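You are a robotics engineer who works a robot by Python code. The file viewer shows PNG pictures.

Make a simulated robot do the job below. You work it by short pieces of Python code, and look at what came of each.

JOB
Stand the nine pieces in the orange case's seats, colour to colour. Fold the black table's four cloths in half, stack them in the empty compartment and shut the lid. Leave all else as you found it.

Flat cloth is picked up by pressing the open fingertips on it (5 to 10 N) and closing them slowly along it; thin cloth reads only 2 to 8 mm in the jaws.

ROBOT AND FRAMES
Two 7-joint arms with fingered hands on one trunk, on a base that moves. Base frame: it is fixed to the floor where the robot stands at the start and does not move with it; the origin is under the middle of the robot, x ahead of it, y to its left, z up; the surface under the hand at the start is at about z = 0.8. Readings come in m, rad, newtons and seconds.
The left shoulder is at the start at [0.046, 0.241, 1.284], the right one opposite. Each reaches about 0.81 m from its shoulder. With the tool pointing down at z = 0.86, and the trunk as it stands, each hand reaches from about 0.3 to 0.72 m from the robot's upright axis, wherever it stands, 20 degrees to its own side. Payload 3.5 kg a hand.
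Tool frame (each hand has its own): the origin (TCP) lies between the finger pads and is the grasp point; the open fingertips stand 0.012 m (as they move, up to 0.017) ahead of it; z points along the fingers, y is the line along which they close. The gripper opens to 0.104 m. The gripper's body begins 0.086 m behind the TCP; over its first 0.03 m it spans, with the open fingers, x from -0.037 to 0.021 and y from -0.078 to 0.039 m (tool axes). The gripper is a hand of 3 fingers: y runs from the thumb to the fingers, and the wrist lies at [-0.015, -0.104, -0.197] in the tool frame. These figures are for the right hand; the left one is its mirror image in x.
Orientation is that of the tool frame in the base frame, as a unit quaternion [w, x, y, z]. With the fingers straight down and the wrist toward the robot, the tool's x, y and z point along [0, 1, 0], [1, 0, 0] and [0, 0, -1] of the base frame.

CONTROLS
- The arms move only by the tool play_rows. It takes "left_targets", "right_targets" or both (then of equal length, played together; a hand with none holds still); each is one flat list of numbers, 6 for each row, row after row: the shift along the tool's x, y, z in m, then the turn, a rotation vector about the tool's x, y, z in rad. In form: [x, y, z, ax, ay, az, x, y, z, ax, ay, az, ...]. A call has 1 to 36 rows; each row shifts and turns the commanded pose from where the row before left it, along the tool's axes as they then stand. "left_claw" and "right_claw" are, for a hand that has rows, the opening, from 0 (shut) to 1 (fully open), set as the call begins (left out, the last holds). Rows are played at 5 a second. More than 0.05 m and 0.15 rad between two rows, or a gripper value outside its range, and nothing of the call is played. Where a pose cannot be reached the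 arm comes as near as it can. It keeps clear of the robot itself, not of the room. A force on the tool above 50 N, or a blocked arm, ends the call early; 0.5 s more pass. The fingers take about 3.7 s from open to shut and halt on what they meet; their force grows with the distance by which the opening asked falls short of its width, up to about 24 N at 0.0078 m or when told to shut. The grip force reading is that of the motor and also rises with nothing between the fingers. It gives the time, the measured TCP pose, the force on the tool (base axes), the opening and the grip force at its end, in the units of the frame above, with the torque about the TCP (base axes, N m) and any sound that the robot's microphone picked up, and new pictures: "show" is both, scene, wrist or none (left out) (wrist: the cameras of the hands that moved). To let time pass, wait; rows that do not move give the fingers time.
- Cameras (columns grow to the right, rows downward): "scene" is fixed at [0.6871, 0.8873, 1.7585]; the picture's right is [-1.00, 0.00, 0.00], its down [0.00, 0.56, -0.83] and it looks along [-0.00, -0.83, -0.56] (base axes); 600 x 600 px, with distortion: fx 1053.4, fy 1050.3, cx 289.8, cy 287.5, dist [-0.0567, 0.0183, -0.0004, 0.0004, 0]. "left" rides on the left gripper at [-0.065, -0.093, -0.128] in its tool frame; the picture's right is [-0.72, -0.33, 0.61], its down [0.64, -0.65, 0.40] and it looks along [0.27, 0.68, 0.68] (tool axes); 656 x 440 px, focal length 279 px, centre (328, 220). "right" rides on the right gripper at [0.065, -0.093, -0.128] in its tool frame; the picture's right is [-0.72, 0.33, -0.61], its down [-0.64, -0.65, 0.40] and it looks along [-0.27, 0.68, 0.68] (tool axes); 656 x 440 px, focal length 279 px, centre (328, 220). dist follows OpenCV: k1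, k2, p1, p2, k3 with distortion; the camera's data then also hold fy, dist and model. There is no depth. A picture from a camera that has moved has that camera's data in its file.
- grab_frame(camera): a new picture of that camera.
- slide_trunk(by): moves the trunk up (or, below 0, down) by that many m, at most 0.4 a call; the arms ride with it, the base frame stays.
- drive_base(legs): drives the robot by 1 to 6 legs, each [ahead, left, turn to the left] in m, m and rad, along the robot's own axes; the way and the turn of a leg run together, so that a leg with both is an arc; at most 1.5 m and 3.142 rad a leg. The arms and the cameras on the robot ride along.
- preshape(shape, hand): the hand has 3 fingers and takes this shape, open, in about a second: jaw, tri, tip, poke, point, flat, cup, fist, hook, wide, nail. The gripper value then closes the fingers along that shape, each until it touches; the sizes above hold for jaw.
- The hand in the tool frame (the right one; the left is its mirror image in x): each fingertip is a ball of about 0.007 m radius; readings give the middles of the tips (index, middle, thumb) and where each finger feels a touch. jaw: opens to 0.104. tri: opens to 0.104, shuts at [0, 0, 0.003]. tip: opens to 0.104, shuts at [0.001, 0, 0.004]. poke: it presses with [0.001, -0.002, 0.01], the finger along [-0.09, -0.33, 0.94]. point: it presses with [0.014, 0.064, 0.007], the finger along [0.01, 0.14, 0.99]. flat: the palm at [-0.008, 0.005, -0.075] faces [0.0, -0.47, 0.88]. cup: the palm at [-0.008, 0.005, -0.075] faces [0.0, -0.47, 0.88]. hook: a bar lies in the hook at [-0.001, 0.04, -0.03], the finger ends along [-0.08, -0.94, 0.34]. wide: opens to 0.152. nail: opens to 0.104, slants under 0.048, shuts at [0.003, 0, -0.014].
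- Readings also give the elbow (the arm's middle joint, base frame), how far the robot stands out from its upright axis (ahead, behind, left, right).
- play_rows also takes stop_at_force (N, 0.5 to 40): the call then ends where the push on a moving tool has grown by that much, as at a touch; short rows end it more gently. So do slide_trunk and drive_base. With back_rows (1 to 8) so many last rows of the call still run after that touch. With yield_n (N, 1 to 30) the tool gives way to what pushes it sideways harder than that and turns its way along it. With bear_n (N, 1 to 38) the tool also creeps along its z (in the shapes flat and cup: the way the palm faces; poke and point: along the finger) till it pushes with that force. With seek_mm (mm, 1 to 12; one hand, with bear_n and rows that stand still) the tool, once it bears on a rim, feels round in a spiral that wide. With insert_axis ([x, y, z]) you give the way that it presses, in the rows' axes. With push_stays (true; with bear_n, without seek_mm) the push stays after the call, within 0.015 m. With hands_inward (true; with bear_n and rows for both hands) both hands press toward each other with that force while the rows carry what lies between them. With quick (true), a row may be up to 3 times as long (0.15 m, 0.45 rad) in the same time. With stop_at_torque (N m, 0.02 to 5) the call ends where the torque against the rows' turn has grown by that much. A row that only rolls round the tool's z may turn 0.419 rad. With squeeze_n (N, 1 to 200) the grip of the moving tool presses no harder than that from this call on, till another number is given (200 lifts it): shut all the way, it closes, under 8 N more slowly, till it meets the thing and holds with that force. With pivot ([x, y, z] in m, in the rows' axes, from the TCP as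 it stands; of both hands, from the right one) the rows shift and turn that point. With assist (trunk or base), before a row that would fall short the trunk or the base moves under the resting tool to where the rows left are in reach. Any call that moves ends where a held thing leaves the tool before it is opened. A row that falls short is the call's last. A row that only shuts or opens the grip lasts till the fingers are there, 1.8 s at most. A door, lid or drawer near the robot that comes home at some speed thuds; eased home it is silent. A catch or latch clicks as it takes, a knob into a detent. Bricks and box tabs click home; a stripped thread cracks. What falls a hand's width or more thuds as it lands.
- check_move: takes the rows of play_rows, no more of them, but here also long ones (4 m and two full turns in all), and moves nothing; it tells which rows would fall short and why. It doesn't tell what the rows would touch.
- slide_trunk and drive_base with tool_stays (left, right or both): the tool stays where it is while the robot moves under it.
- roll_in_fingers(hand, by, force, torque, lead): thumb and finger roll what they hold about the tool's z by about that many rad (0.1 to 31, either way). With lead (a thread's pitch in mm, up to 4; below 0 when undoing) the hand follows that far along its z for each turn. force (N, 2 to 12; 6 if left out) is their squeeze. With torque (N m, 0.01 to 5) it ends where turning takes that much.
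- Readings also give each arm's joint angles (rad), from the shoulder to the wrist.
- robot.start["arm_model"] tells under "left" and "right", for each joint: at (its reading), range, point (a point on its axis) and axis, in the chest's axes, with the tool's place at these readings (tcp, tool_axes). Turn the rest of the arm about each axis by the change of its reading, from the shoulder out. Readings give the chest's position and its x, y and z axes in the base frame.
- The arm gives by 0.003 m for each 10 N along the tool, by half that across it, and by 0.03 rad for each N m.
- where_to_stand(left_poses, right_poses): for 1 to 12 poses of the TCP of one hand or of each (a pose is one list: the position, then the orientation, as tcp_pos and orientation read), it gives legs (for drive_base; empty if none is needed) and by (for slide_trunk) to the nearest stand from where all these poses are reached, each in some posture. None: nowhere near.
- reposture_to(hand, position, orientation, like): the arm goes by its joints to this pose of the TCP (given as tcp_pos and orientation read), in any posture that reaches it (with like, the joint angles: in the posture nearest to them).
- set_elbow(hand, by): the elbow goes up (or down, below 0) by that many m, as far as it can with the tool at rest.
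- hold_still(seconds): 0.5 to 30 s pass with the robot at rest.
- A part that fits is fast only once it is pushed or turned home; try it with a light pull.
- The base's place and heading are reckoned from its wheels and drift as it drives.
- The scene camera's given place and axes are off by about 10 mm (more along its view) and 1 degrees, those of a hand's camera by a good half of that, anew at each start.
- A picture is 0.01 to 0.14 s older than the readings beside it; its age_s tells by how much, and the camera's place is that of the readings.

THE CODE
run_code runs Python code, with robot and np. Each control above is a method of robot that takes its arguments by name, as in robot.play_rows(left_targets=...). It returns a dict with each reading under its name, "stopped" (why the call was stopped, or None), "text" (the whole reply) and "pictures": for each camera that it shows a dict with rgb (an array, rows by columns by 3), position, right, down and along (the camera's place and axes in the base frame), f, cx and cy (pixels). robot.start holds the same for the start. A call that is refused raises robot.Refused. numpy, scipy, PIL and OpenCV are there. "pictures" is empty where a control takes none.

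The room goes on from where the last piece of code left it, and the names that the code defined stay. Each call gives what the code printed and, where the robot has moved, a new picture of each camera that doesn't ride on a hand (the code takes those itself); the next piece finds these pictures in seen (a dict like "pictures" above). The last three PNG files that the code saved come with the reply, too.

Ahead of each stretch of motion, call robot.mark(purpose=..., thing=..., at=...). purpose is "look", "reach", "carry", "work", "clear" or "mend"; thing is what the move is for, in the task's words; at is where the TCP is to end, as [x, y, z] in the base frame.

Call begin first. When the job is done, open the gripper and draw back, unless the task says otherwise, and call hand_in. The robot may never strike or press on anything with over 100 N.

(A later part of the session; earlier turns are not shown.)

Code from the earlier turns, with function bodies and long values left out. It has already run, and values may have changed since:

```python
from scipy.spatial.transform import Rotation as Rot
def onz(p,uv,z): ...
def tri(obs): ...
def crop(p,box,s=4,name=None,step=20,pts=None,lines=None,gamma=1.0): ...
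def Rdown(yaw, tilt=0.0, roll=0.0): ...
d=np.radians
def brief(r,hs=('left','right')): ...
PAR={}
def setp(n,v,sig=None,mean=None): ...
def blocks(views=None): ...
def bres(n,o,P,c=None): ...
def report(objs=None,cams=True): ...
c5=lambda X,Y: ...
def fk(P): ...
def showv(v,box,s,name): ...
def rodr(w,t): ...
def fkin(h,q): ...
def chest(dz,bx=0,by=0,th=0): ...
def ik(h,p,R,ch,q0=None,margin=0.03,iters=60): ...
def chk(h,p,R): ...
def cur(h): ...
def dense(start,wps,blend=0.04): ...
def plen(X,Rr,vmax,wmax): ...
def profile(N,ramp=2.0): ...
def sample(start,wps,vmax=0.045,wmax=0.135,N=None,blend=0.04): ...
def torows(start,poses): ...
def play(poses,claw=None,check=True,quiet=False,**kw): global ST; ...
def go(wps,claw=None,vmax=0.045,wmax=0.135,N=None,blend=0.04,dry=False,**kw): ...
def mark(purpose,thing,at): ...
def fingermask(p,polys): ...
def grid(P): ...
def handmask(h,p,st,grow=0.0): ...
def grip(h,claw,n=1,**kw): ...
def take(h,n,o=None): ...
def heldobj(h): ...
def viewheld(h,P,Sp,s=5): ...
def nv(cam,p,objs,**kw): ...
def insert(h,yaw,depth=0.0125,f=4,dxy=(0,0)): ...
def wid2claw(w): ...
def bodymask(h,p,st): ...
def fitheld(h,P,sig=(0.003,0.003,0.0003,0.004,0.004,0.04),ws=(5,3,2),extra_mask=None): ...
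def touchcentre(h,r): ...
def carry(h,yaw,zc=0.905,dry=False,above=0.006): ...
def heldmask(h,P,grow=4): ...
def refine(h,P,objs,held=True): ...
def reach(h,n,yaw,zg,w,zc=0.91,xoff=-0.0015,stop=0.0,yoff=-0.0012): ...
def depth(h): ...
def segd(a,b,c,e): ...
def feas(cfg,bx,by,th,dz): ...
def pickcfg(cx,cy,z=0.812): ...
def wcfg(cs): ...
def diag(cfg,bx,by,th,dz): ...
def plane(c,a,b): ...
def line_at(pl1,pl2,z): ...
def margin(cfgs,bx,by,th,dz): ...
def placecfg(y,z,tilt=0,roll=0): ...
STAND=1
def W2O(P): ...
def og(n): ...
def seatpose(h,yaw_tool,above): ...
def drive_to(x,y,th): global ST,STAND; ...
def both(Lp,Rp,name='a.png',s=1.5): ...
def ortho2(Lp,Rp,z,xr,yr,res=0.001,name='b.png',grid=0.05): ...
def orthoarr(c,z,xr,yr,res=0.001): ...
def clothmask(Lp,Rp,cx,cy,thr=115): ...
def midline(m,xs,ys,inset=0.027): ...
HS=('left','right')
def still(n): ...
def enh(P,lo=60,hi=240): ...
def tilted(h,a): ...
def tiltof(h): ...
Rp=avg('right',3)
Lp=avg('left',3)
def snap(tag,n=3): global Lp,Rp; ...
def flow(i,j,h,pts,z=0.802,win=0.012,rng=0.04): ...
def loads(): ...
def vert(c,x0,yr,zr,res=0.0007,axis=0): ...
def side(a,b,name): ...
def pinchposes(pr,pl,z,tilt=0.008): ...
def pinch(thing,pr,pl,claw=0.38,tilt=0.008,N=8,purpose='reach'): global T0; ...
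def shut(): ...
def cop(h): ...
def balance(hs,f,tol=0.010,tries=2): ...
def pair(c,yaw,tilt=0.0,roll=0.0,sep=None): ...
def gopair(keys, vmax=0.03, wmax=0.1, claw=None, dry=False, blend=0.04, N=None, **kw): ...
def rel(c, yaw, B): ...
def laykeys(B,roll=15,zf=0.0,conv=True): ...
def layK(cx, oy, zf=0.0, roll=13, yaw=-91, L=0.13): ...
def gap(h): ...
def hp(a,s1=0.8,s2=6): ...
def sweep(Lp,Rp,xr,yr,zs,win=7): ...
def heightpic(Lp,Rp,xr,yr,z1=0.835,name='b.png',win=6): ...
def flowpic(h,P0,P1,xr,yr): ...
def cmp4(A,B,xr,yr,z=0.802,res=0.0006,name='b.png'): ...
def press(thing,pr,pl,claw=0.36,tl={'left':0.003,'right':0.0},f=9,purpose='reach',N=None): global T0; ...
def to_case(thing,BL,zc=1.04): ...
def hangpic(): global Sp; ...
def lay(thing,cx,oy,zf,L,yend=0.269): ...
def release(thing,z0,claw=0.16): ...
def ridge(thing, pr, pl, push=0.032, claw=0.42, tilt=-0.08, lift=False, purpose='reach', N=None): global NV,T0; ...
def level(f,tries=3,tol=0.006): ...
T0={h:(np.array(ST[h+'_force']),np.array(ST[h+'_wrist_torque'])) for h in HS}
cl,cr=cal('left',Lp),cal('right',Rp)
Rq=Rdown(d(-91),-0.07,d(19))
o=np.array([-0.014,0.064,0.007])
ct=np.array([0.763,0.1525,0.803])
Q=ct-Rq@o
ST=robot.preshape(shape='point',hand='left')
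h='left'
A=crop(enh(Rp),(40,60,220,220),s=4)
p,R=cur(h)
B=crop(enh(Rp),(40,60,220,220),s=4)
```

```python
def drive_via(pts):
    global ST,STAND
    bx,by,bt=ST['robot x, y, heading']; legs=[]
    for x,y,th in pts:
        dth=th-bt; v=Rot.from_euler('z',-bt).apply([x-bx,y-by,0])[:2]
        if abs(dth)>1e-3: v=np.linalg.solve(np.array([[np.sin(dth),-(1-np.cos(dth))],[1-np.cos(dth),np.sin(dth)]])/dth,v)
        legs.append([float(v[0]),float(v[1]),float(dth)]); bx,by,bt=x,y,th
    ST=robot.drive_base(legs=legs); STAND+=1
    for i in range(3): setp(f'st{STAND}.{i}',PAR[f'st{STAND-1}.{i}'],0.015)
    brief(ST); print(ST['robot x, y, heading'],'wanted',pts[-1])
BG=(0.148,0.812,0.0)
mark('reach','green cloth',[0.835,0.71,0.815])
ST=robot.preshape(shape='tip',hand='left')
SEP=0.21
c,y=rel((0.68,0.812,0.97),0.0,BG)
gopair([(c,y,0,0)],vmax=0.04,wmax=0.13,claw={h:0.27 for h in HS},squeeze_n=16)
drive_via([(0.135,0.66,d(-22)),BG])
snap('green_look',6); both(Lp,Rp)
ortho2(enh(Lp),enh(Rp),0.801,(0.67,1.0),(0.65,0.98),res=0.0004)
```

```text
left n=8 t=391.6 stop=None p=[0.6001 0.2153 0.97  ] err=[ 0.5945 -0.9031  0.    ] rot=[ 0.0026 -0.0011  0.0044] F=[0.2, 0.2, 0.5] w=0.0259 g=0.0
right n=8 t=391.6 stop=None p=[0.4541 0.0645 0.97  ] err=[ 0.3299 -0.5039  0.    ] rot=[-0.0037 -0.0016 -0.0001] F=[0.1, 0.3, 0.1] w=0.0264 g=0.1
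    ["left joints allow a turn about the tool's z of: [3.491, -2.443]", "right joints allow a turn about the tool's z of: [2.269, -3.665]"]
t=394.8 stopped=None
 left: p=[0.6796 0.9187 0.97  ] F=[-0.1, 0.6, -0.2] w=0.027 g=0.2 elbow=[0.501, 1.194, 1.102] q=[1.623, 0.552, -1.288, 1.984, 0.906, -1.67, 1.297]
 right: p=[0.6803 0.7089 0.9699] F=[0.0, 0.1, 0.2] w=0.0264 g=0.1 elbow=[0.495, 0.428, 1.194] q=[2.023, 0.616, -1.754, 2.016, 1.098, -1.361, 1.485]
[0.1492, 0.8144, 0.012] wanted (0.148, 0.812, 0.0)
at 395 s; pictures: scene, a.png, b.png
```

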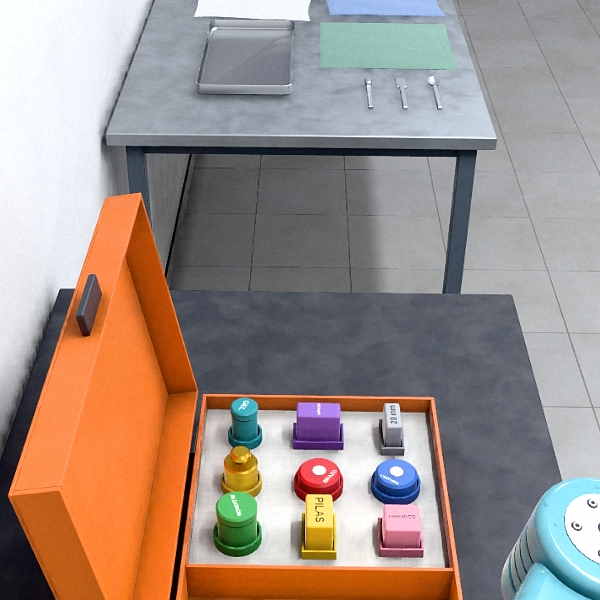

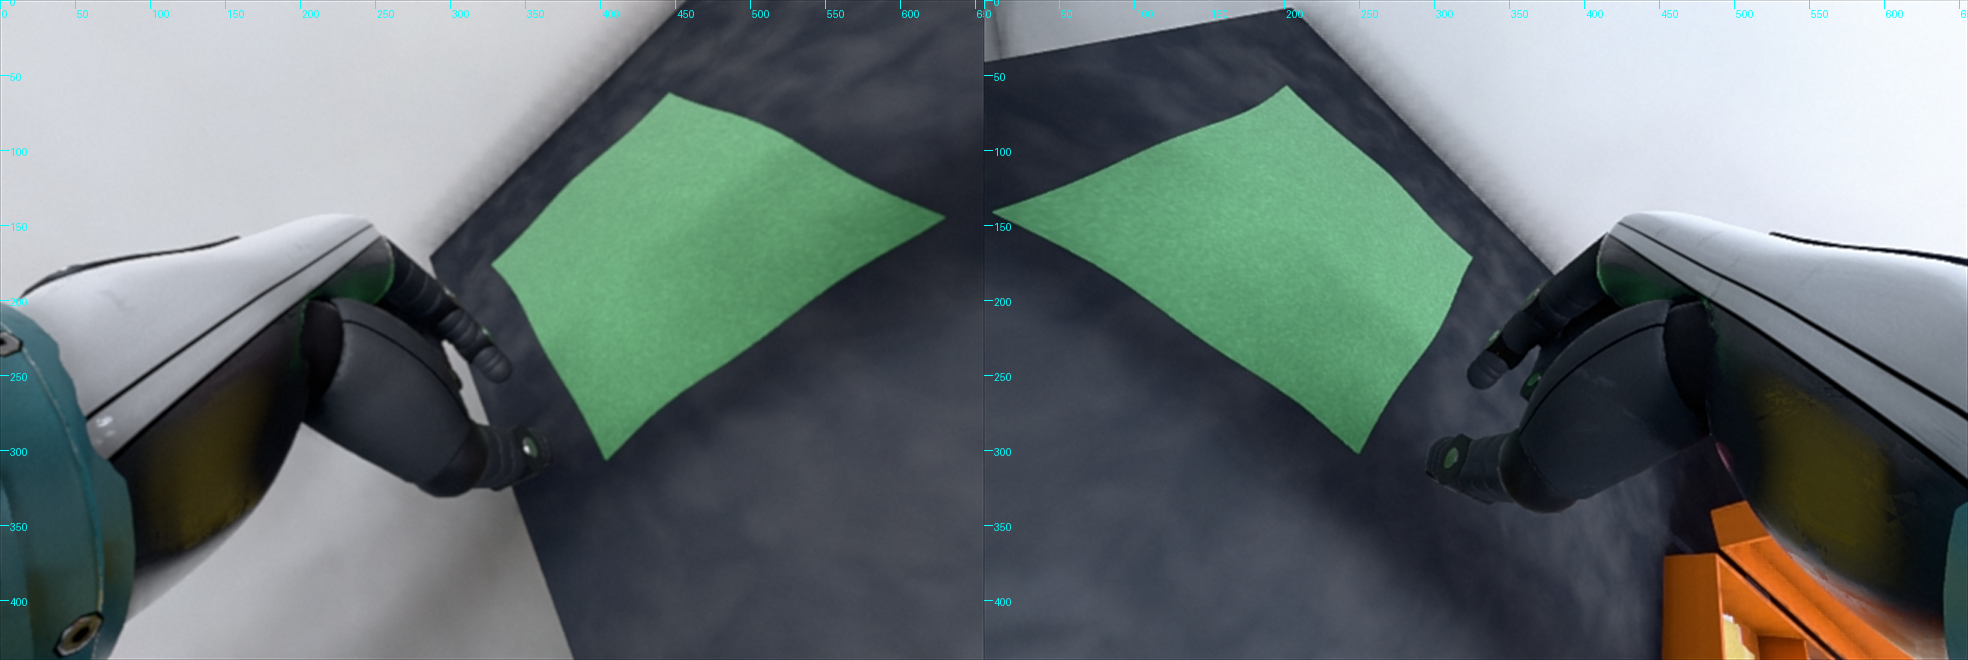

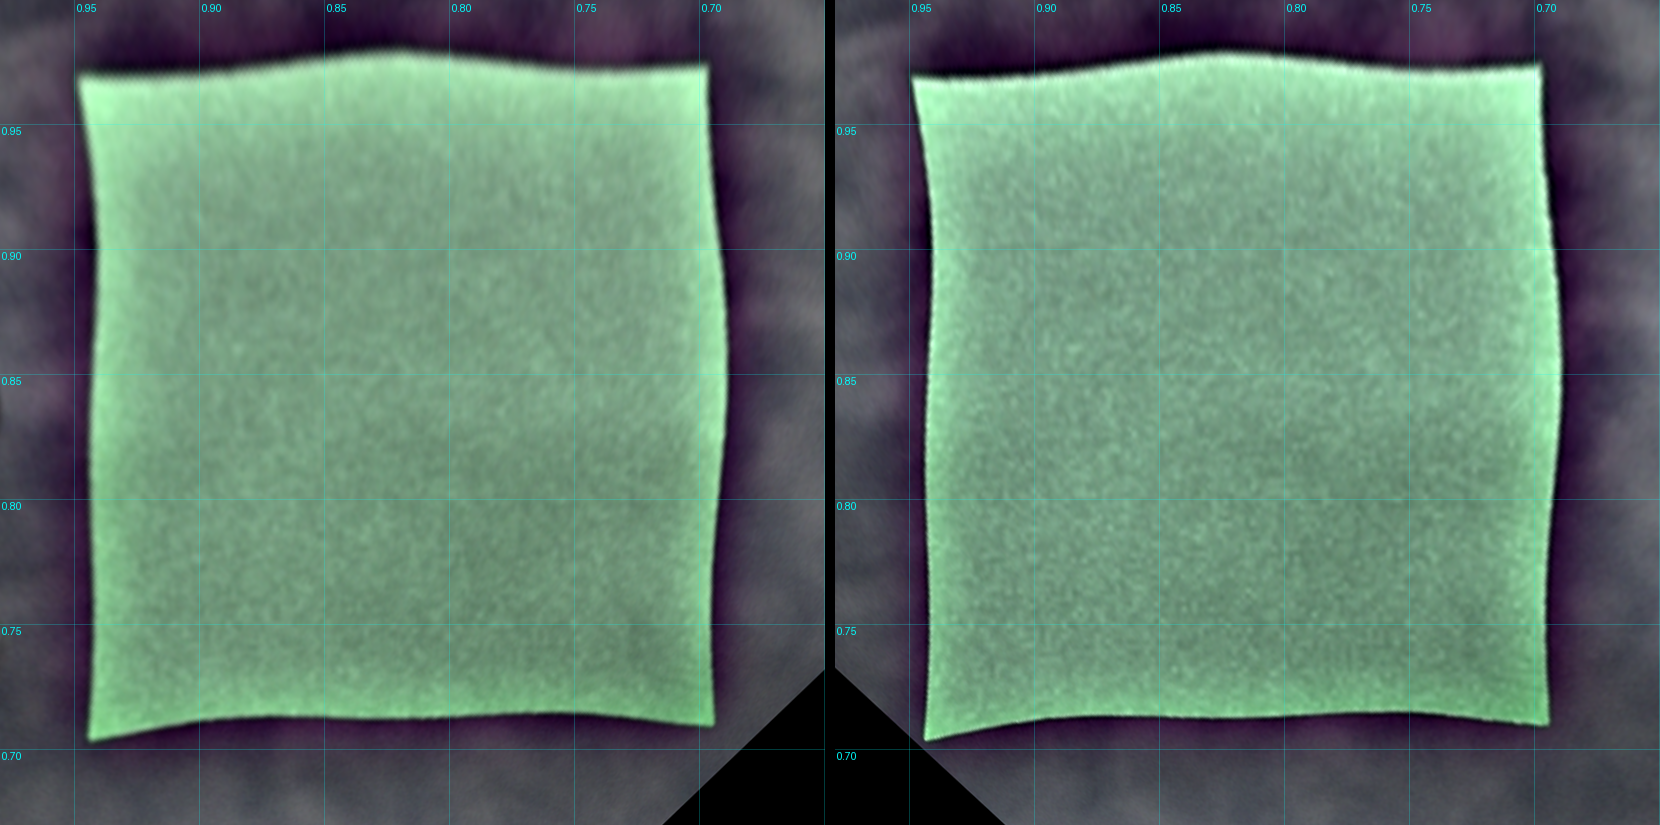

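```python
m,xs,ys=clothmask(Lp,Rp,0.84,0.82)
(pr,pl),cs=midline(m,xs,ys,inset=0.021); e=(pl-pr)/np.linalg.norm(pl-pr); n=np.array([e[1],-e[0]])
pr=pr+0.001*n; pl=pl+0.002*n; print(pr,pl,np.linalg.norm(pl-pr))
press('green cloth',pr,pl,claw=0.30,tl={'left':0.0,'right':-0.008},f=17,N=8)
level(17,tries=2,tol=0.008); loads()
snap('pressed',3); L1,R1=Lp,Rp; both(Lp,Rp)
```

```text
span 0.2577
span 0.2577
corners [[0.972, 0.698], [0.712, 0.698], [0.706, 0.943], [0.969, 0.948]] area 0.064982 len 0.25283995717937735
[0.844  0.7111] [0.8411 0.9219] 0.21084235684580863
right n=10 t=397.8 stop=None p=[0.8452 0.7104 0.8152] err=[ 1.201  -0.6631 -0.3   ] rot=[ 0.0015 -0.0009 -0.0026] F=[-0.1, 0.5, 0.1] w=0.0298 g=0.0
left n=10 t=397.8 stop=None p=[0.8409 0.9227 0.8149] err=[-0.157   0.8151 -0.6   ] rot=[-0.0028 -0.      0.0016] F=[0.1, 0.6, 0.2] w=0.0305 g=0.0
    ["left joints allow a turn about the tool's z of: [0.873, -0.873]", "right joints allow a turn about the tool's z of: [0.873, -0.873]"]
left n=6 t=399.5 stop=None p=[0.8411 0.9223 0.8121] err=[ 0.2 -0.4 -2.8] rot=[-0.0014 -0.0071  0.0014] F=[-1.6, 3.2, 16.3] w=0.0328 g=0.0
right n=6 t=399.5 stop=None p=[0.8444 0.7114 0.812 ] err=[-0.8  1.  -3.2] rot=[ 0.0043 -0.0042 -0.    ] F=[-1.9, -2.2, 16.8] w=0.0322 g=0.1
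    ['left_mean force: [-0.85, 2.43, 12.78]', 'left_touch: [-, -, [-0.003, -0.0269, 0.0124]]', 'right_mean force: [-1.23, -1.56, 13.12]', 'right_touch: [[0.0029, 0.0245, 0.012], -, [0.003, -0.0276, 0.0119]]', "left joints allow a turn about the tool's z of: [0.873, -0.698]", "right joints allow a turn about the tool's z of: [0.873, -0.524]"]
  left dF [-1.7  2.6 16.1] dT [0.07 0.09 0.03] [[0.0, 0.0237, 0.0039], [0.0091, -0.0034, -0.0468], [0.0009, -0.0251, 0.0032]] [None, None, [-0.003, -0.0269, 0.0124]] (0.007, -0.0043)
  right dF [-1.8 -2.7 16.7] dT [ 0.    0.27 -0.01] [[0.0, 0.0219, 0.0041], [-0.0089, -0.004, -0.0468], [-0.0008, -0.0242, 0.0031]] [[0.0029, 0.0245, 0.012], None, [0.003, -0.0276, 0.0119]] (-0.0028, 0.0057)
cop [np.float64(-0.0044), np.float64(-0.0148)]
  cop {'left': np.float64(-0.0024), 'right': np.float64(-0.0128)}
  cop {'left': np.float64(-0.0085), 'right': np.float64(0.0074)}
  cop {'left': np.float64(-0.0192), 'right': np.float64(-0.0097)}
  left dF [-0.8  2.4 14.6] dT [ 0.07  0.32 -0.03] [[-0.0002, 0.0223, 0.0045], [0.0091, -0.0034, -0.0468], [0.0005, -0.0235, 0.003]] [None, None, [-0.0023, -0.0271, 0.0117]] (-0.0, -0.0057)
  right dF [-2.5 -1.8 17.8] dT [0.05 0.24 0.01] [[-0.0002, 0.0185, 0.0033], [-0.0088, -0.0039, -0.0529], [-0.001, -0.0231, 0.0038]] [[0.0034, 0.019, 0.0116], None, [0.0019, -0.0271, 0.0121]] (-0.0057, 0.0)
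at 401 s; pictures: scene, a.png
```

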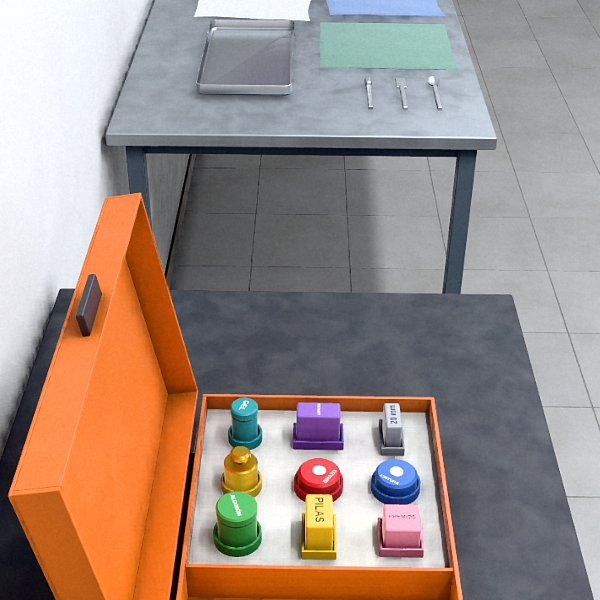

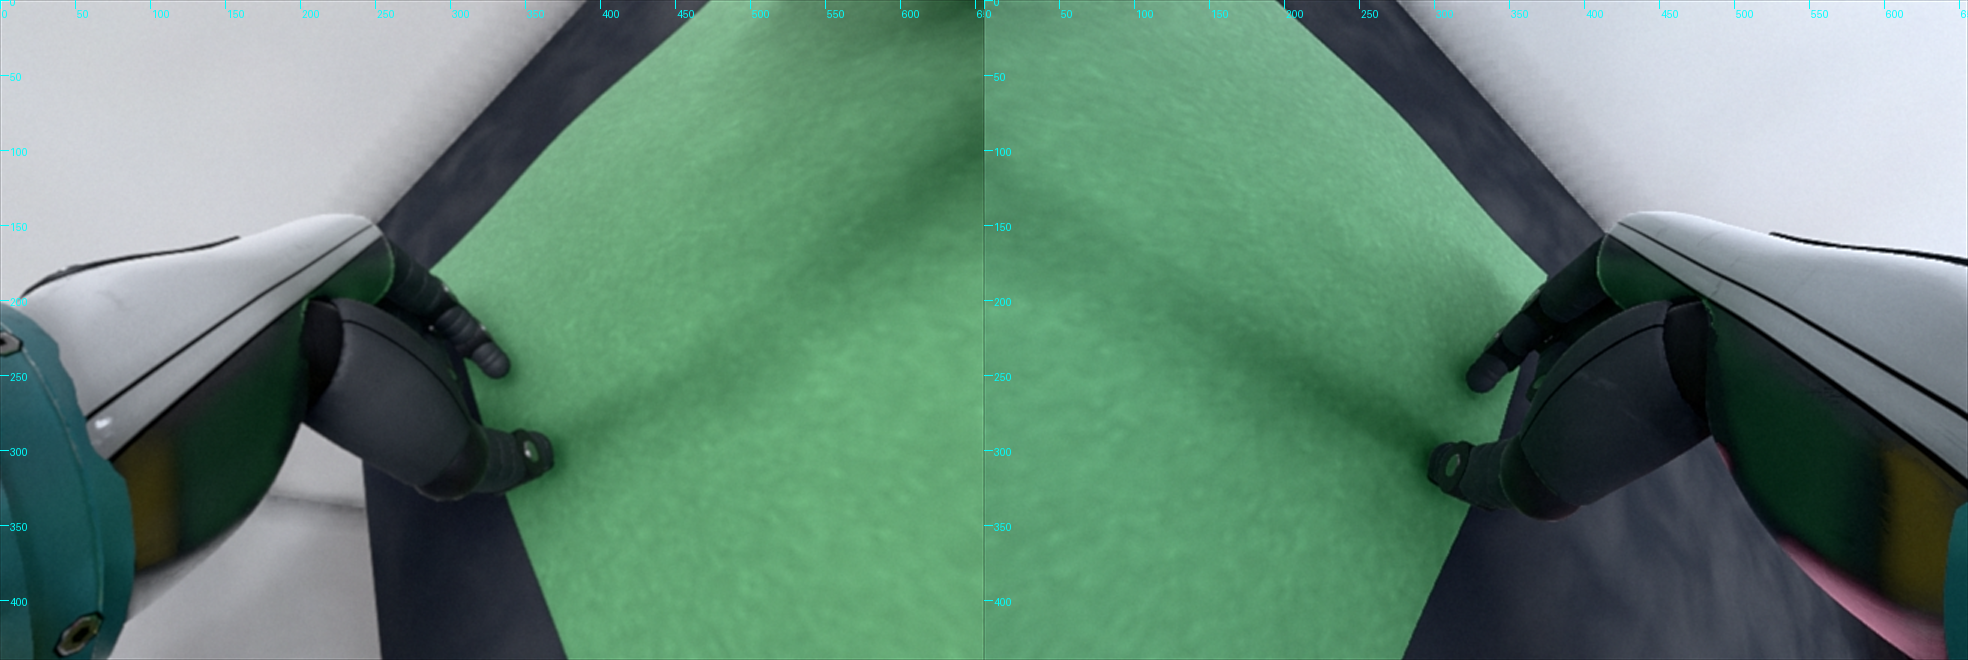

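```python
play({'left':[tilted('left',a) for a in (-0.005,-0.006,-0.007,-0.008,-0.008,-0.008)],'right':[tilted('right',a) for a in (-0.002,-0.003,-0.004,-0.005,-0.005,-0.005)]},claw={h:0 for h in HS},check=False,bear_n=16,squeeze_n=16); loads(); print([gap(h) for h in HS])
play(still(3),check=False,bear_n=3,squeeze_n=6,quiet=True); print([gap(h) for h in HS],ST['stopped'])
snap('closed',4); side(crop(enh(Lp),(280,200,420,340),s=6),crop(enh(Rp),(240,210,380,350),s=6),'c.png'); cmp4((L1,R1),(Lp,Rp),(0.72,1.0),(0.67,0.97))
```

```text
left n=6 t=403.0 stop=None p=[0.8379 0.9209 0.8097] err=[-2.5 -1.6 -2.4] rot=[ 0.0029  0.0005 -0.0028] F=[-6.3, 0.2, 12.7] w=0.0141 g=16.5
right n=6 t=403.0 stop=None p=[0.8418 0.7131 0.811 ] err=[-2.3  1.  -0.7] rot=[0.0043 0.0021 0.0042] F=[-7.9, 0.2, 16.7] w=0.0112 g=15.9
    ['left_mean force: [-6.91, 0.8, 12.48]', 'right_mean force: [-7.99, -0.18, 16.45]', 'right_touch: [-, -, [0.002, -0.016, 0.0107]]', "left joints allow a turn about the tool's z of: [0.873, -0.698]", "right joints allow a turn about the tool's z of: [0.873, -0.873]"]
  left dF [-6.4 -0.4 12.5] dT [0.05 0.2  0.01] [[-0.0018, 0.0026, 0.0003], [0.0083, -0.0044, -0.0548], [0.0008, -0.0076, 0.0003]] None (-0.0085, -0.0028)
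  right dF [-7.8 -0.3 16.6] dT [0.11 0.28 0.05] [[0.0022, 0.0007, -0.0005], [-0.0082, -0.0024, -0.0585], [-0.0007, -0.0124, 0.0021]] [None, None, [0.002, -0.016, 0.0107]] (-0.0127, 0.0043)
[0.0105, 0.0137]
[0.0125, 0.0144] None
at 404 s; pictures: scene, c.png, b.png
```

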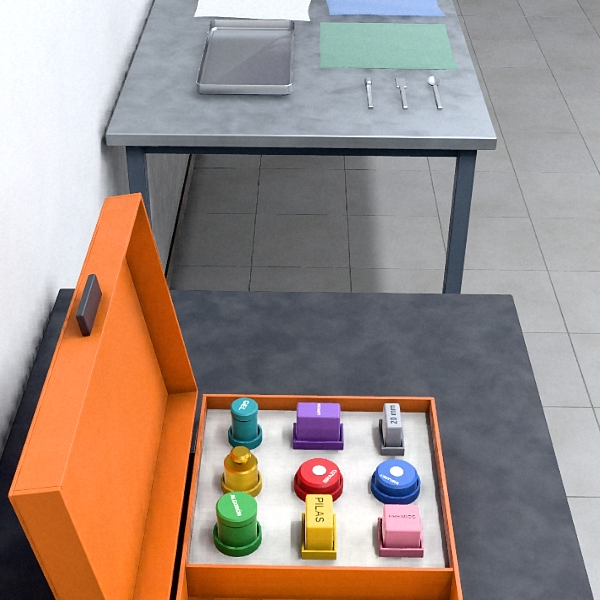

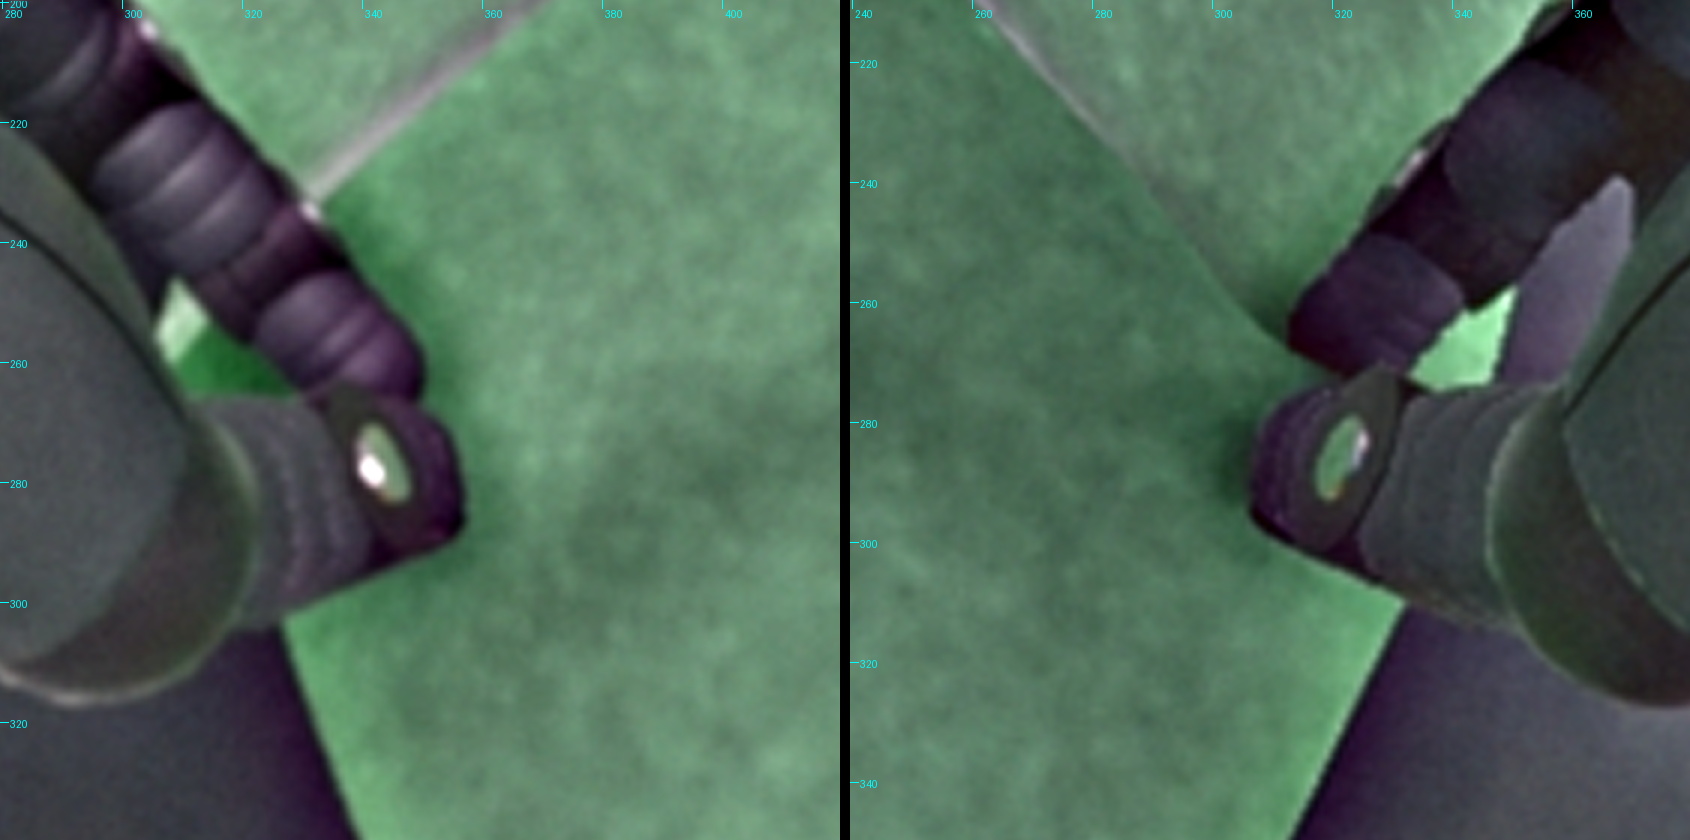

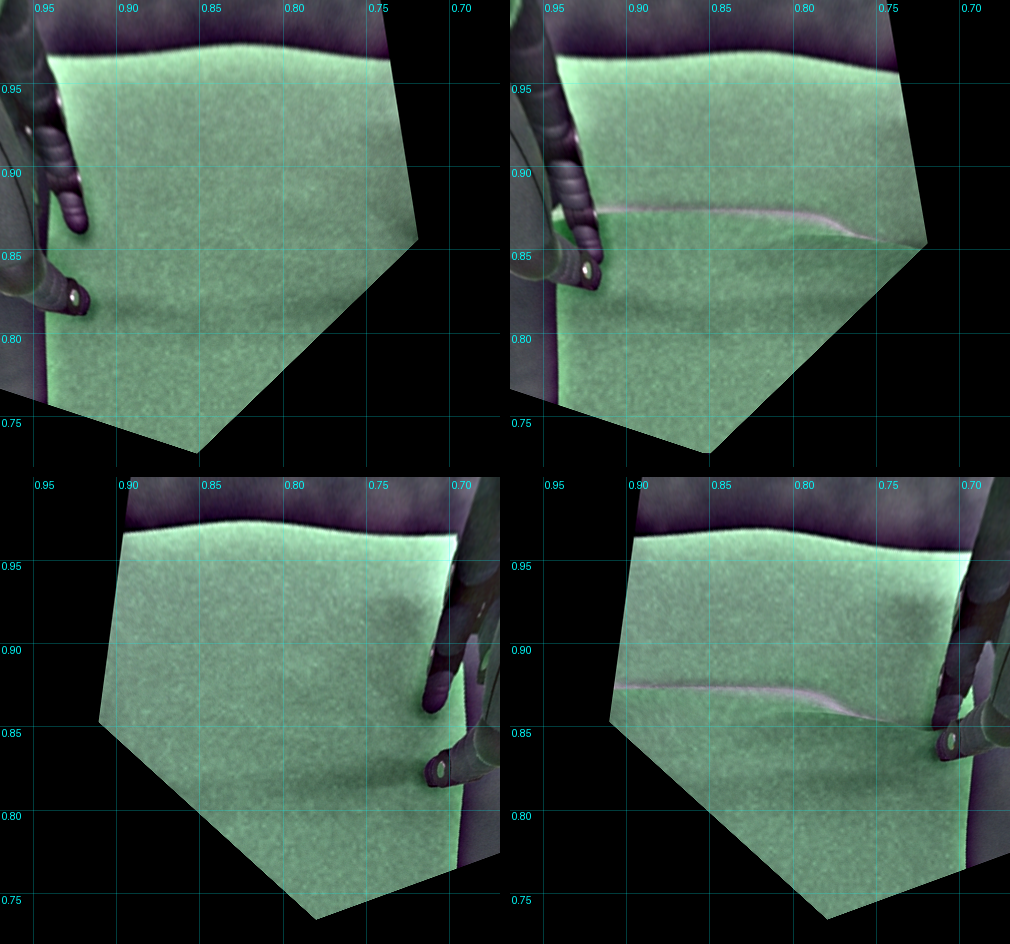

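```python
h='left'; pL,_=cur(h); RL=Rdown(0.01,0.0); q=np.array([0.853,0.9215,0.8150])
mark('mend','green cloth',q)
play({h:[(pL+[0,0,0.012],RL),(np.array([0.846,0.9215,0.832]),RL),(q+[0,0,0.016],RL),(q+[0,0,0.006],RL),(q+[0,0,0.001],RL)]},claw={h:0.235},squeeze_n=8)
T0[h]=(np.array(ST[h+'_force']),np.array(ST[h+'_wrist_torque']))
play({h:[cur(h)]*4},check=False,bear_n=8); print(cop(h),ST[h+'_fingertips'])
snap('pressed',3); A=crop(enh(Lp),(280,190,440,350),s=5); A.save('c.png'); ortho2(enh(Lp),enh(Rp),0.802,(0.72,1.0),(0.67,0.97),res=0.0006)
```

```text
left n=5 t=405.5 stop=None p=[0.8533 0.9222 0.8133] err=[ 0.3  0.7 -2.7] rot=[-0.      0.0028  0.0013] F=[0.5, 0.8, 0.5] w=0.0228 g=0.0
    ["left joints allow a turn about the tool's z of: [0.698, -0.698]"]
left n=4 t=406.8 stop=None p=[0.8543 0.9225 0.812 ] err=[ 1.   0.3 -1.3] rot=[ 0.     -0.0028  0.0028] F=[-1.7, 1.1, 9.8] w=0.0263 g=0.0
    ['left_mean force: [-0.36, 0.99, 6.77]', 'left_touch: [-, -, [-0.003, -0.0227, 0.0124]]', 'right_mean force: [-0.56, -0.18, 3.83]', "left joints allow a turn about the tool's z of: [0.698, -0.698]"]
0.006180099664685392 [[0.0003, 0.0184, 0.0034], [0.0083, -0.0037, -0.0473], [0.0001, -0.0201, 0.0025]]
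at 407 s; pictures: scene, c.png, b.png
```

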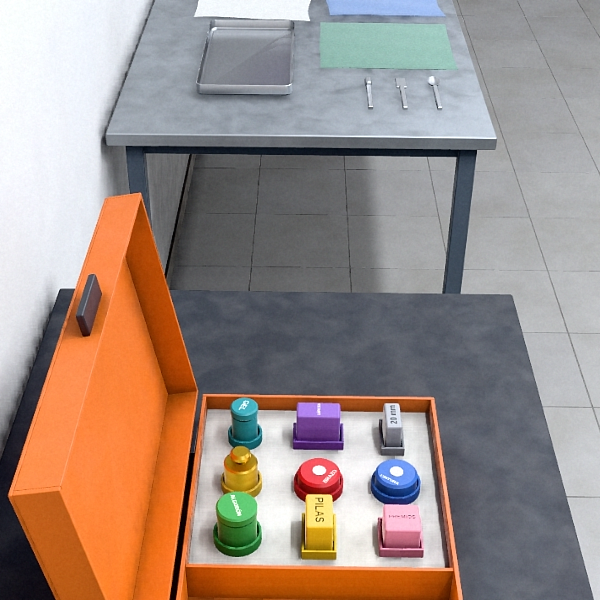

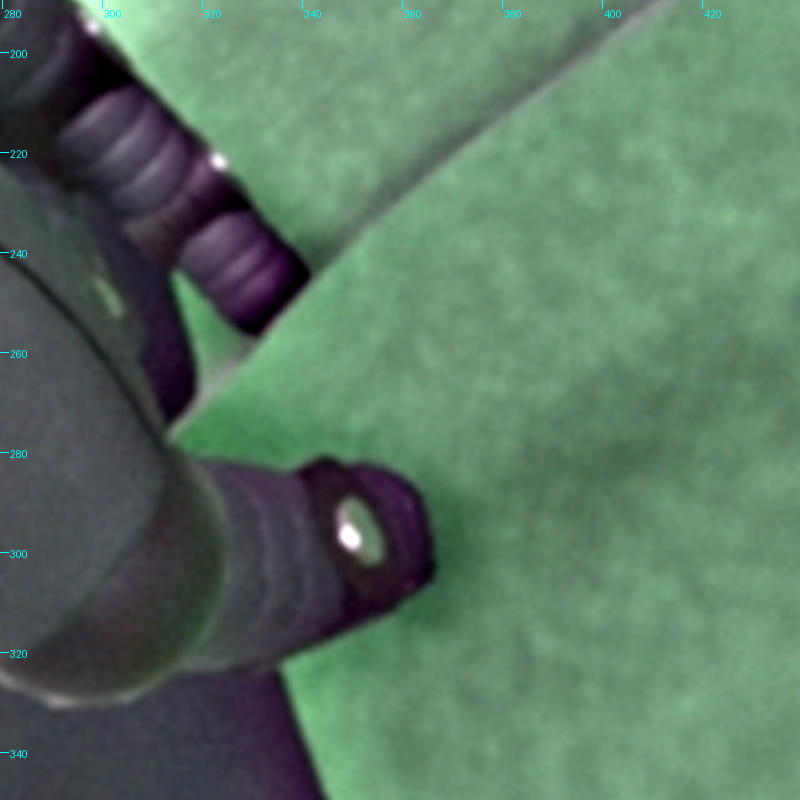

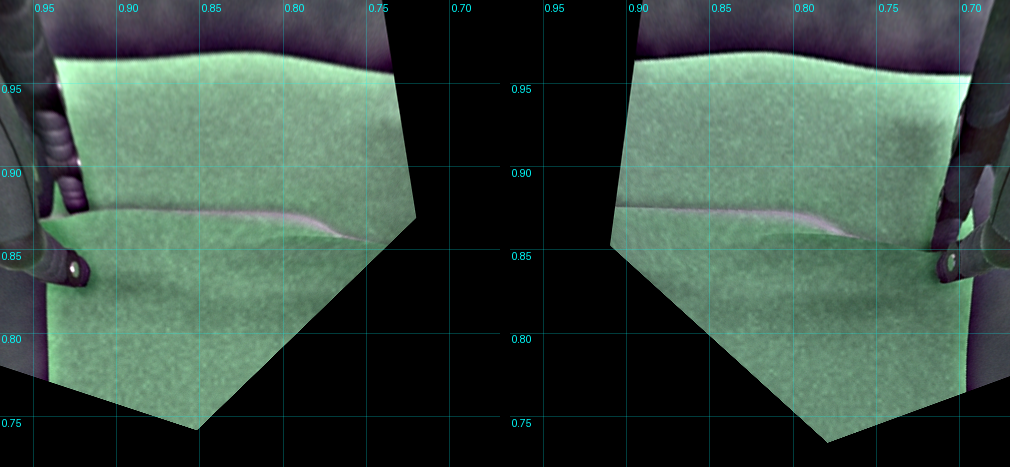

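```python
mark('work','green cloth',cur(h)[0])
play({h:[cur(h)]*5},claw={h:0},check=False,bear_n=8,squeeze_n=10); loads(); print([gap(k) for k in HS])
play(still(2),check=False,bear_n=2.5,squeeze_n=6,quiet=True); print([gap(k) for k in HS],ST['stopped'])
snap('closed',3); side(crop(enh(Lp),(280,200,420,340),s=6),crop(enh(Rp),(240,210,380,350),s=6),'c.png')
if min(gap(k) for k in HS)>0.0128:
    pl_,pr_=cur('left')[0],cur('right')[0]; e=pl_-pr_; SEP=float(np.linalg.norm(e[:2]))-0.002; YAW=float(np.arctan2(e[1],e[0])-np.pi/2); C0=(pl_+pr_)/2; print(SEP,YAW,C0)
    gopair([(C0+[0,0,0.075],YAW,0,0)],vmax=0.018,squeeze_n=5.5); print([gap(k) for k in HS],[ST[k+'_fingertips'] for k in HS])
    snap('lifted',3); both(Lp,Rp); ortho2(enh(Lp),enh(Rp),0.802,(0.70,1.0),(0.64,1.0),res=0.0005)
```

```text
left n=5 t=409.5 stop=None p=[0.8559 0.9231 0.8117] err=[ 1.6  0.6 -0.3] rot=[ 0.0015 -0.0071  0.0014] F=[3.5, 1.6, 7.0] w=0.0074 g=10.0
    ['left_mean force: [3.51, 1.17, 6.86]', 'right_mean force: [-1.01, -0.31, 4.32]', "left joints allow a turn about the tool's z of: [0.698, -0.698]"]
  left dF [3.  0.8 6.5] dT [ 0.08 -0.24  0.07] [[-0.0019, 0.0133, 0.003], [0.0085, -0.0034, -0.0577], [-0.0014, -0.0019, 0.0018]] None (0.0071, 0.0014)
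  right dF [-0.7 -0.8  4.2] dT [ 0.02  0.   -0.01] [[0.0019, 0.0061, 0.0028], [-0.0082, -0.0024, -0.0585], [0.0, -0.0076, 0.0025]] None (-0.0113, 0.0001)
[0.0153, 0.0138]
[0.0155, 0.0151] None
0.2094461633607949 -0.04825795808072897 [0.8499 0.8168 0.812 ]
left n=6 t=412.0 stop=None p=[0.8544 0.9219 0.8844] err=[-0.5518  0.4988 -2.65  ] rot=[ 0.0016  0.007  -0.0027] F=[0.0, 0.2, 0.0] w=0.0062 g=5.0
right n=6 t=412.0 stop=None p=[0.8449 0.7118 0.8851] err=[ 0.0518 -0.3988 -1.95  ] rot=[0.003  0.0084 0.0058] F=[-0.2, 0.0, -0.4] w=0.0038 g=5.0
    ["left joints allow a turn about the tool's z of: [0.873, -0.873]", "right joints allow a turn about the tool's z of: [0.873, -1.047]"]
[0.0143, 0.0147] [[[-0.0013, 0.011, 0.0028], [0.008, -0.001, -0.0579], [0.0007, -0.0031, 0.0021]], [[0.0019, 0.0061, 0.0028], [-0.0082, -0.0024, -0.0585], [-0.0014, -0.0081, 0.0011]]]
at 412 s; pictures: scene, c.png, a.png, b.png
```

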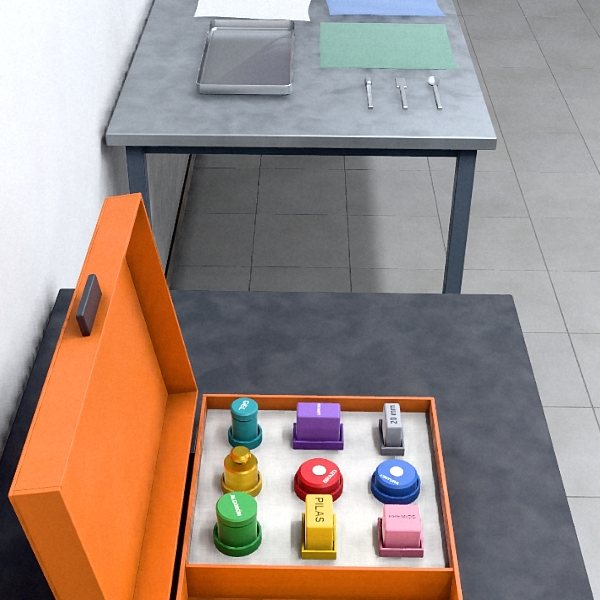

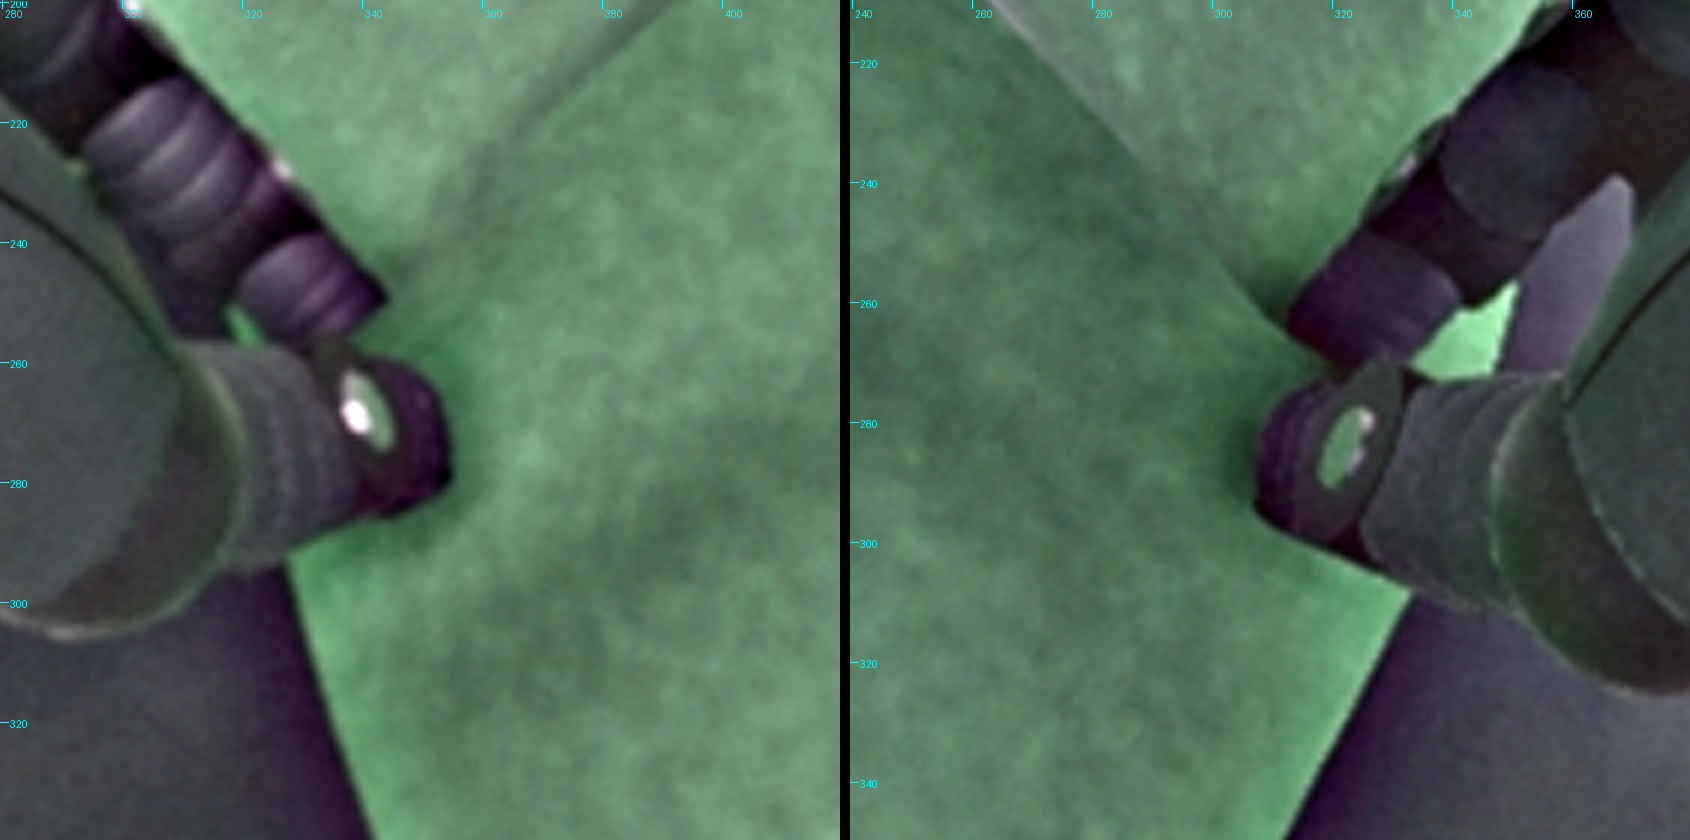

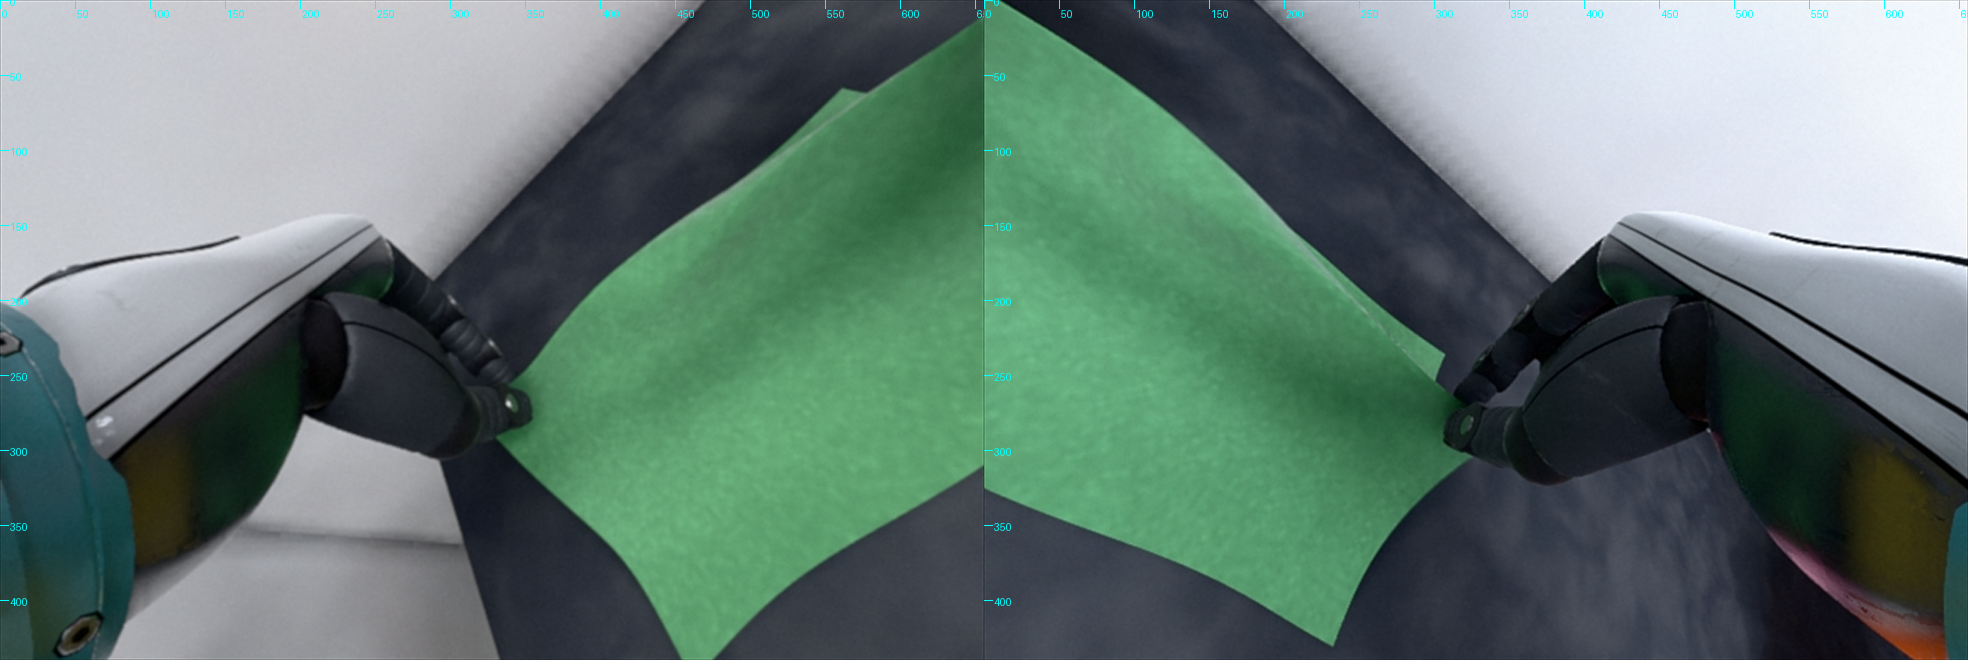

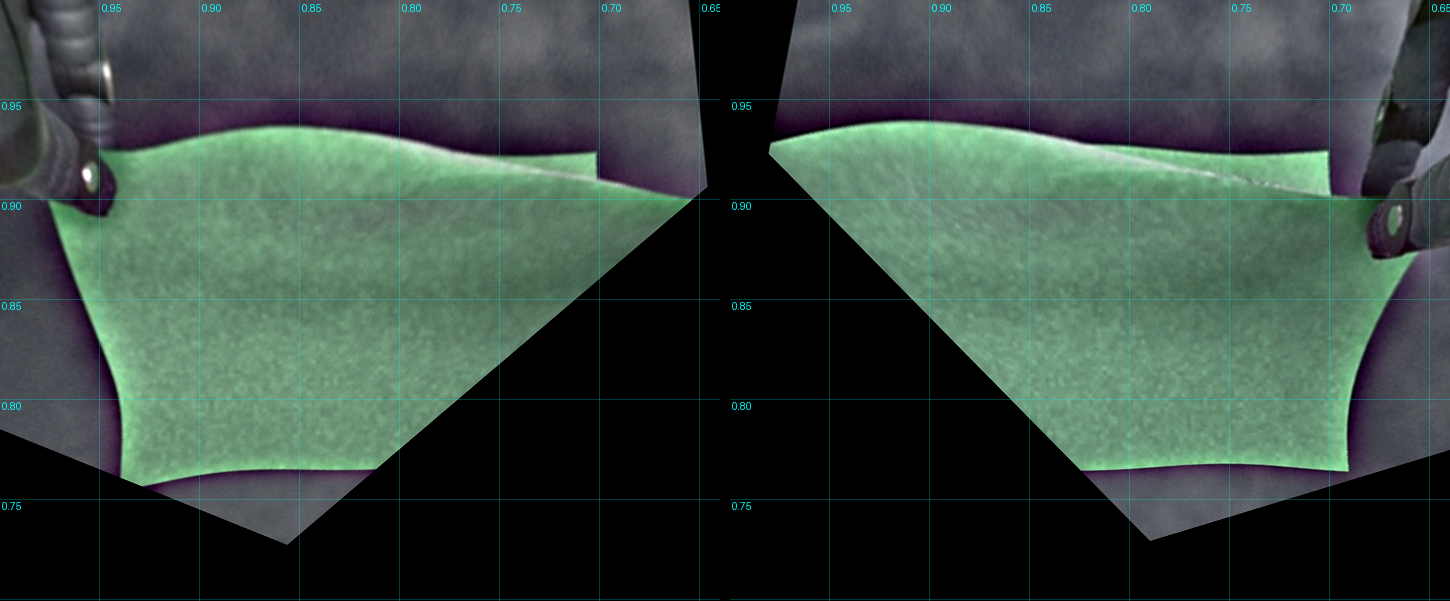

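```python
BL=(0.148,0.518,d(-42)); zc=1.055
c,y=rel((0.637,0.208,zc),d(-91),BL); c0=(cur('left')[0]+cur('right')[0])/2
mark('carry','green cloth',[0.533,0.21,zc])
K=[(np.array([c0[0]-0.02,c0[1],0.975]),YAW,0,0,0.04),(c,y,0,d(13))]
gopair(K,vmax=0.035,wmax=0.1); print([gap(h) for h in HS])
assert min(ST[h+'_gripper_force'] for h in HS)>2.5 and not ST['stopped']
drive_via([(0.137,0.665,d(-21)),BL]); print([gap(h) for h in HS],ST['stopped'])
snap('over',1); both(Lp,Rp); ortho2(Lp,Rp,0.858,(0.45,0.87),(-0.2,0.36),res=0.0007); hangpic()
```

```text
left n=13 t=415.6 stop=None p=[0.7964 0.9876 1.0543] err=[-0.6307 -0.4208 -0.7   ] rot=[-0.0017  0.0033 -0.0012] F=[0.4, 0.5, 0.1] w=0.0063 g=5.8
right n=13 t=415.6 stop=None p=[0.6404 0.8508 1.0533] err=[-0.2199  2.0752 -1.7   ] rot=[-0.0064 -0.0004 -0.0045] F=[-0.3, -0.2, 0.1] w=0.0041 g=5.6
    ["left joints allow a turn about the tool's z of: [0.873, -1.745]", "right joints allow a turn about the tool's z of: [0.873, -4.887]"]
[0.0143, 0.0152]
t=418.6 stopped=None
 left: p=[0.7328 0.1933 1.0541] F=[0.8, 0.5, -0.2] w=0.0055 g=4.8 elbow=[0.664, 0.554, 1.141] q=[1.758, 0.576, -1.147, 1.372, 1.339, -1.312, -0.169]
 right: p=[0.5254 0.2003 1.0528] F=[-0.4, 0.1, 0.5] w=0.0041 g=5.7 elbow=[0.265, 0.12, 1.269] q=[2.255, -0.017, -1.7, 1.628, 1.482, -1.801, 2.485]
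[0.1438, 0.5146, -0.742] wanted (0.148, 0.518, np.float64(-0.7330382858376184))
[0.0143, 0.0152] None
at 420 s; pictures: scene, a.png, b.png, c.png
```

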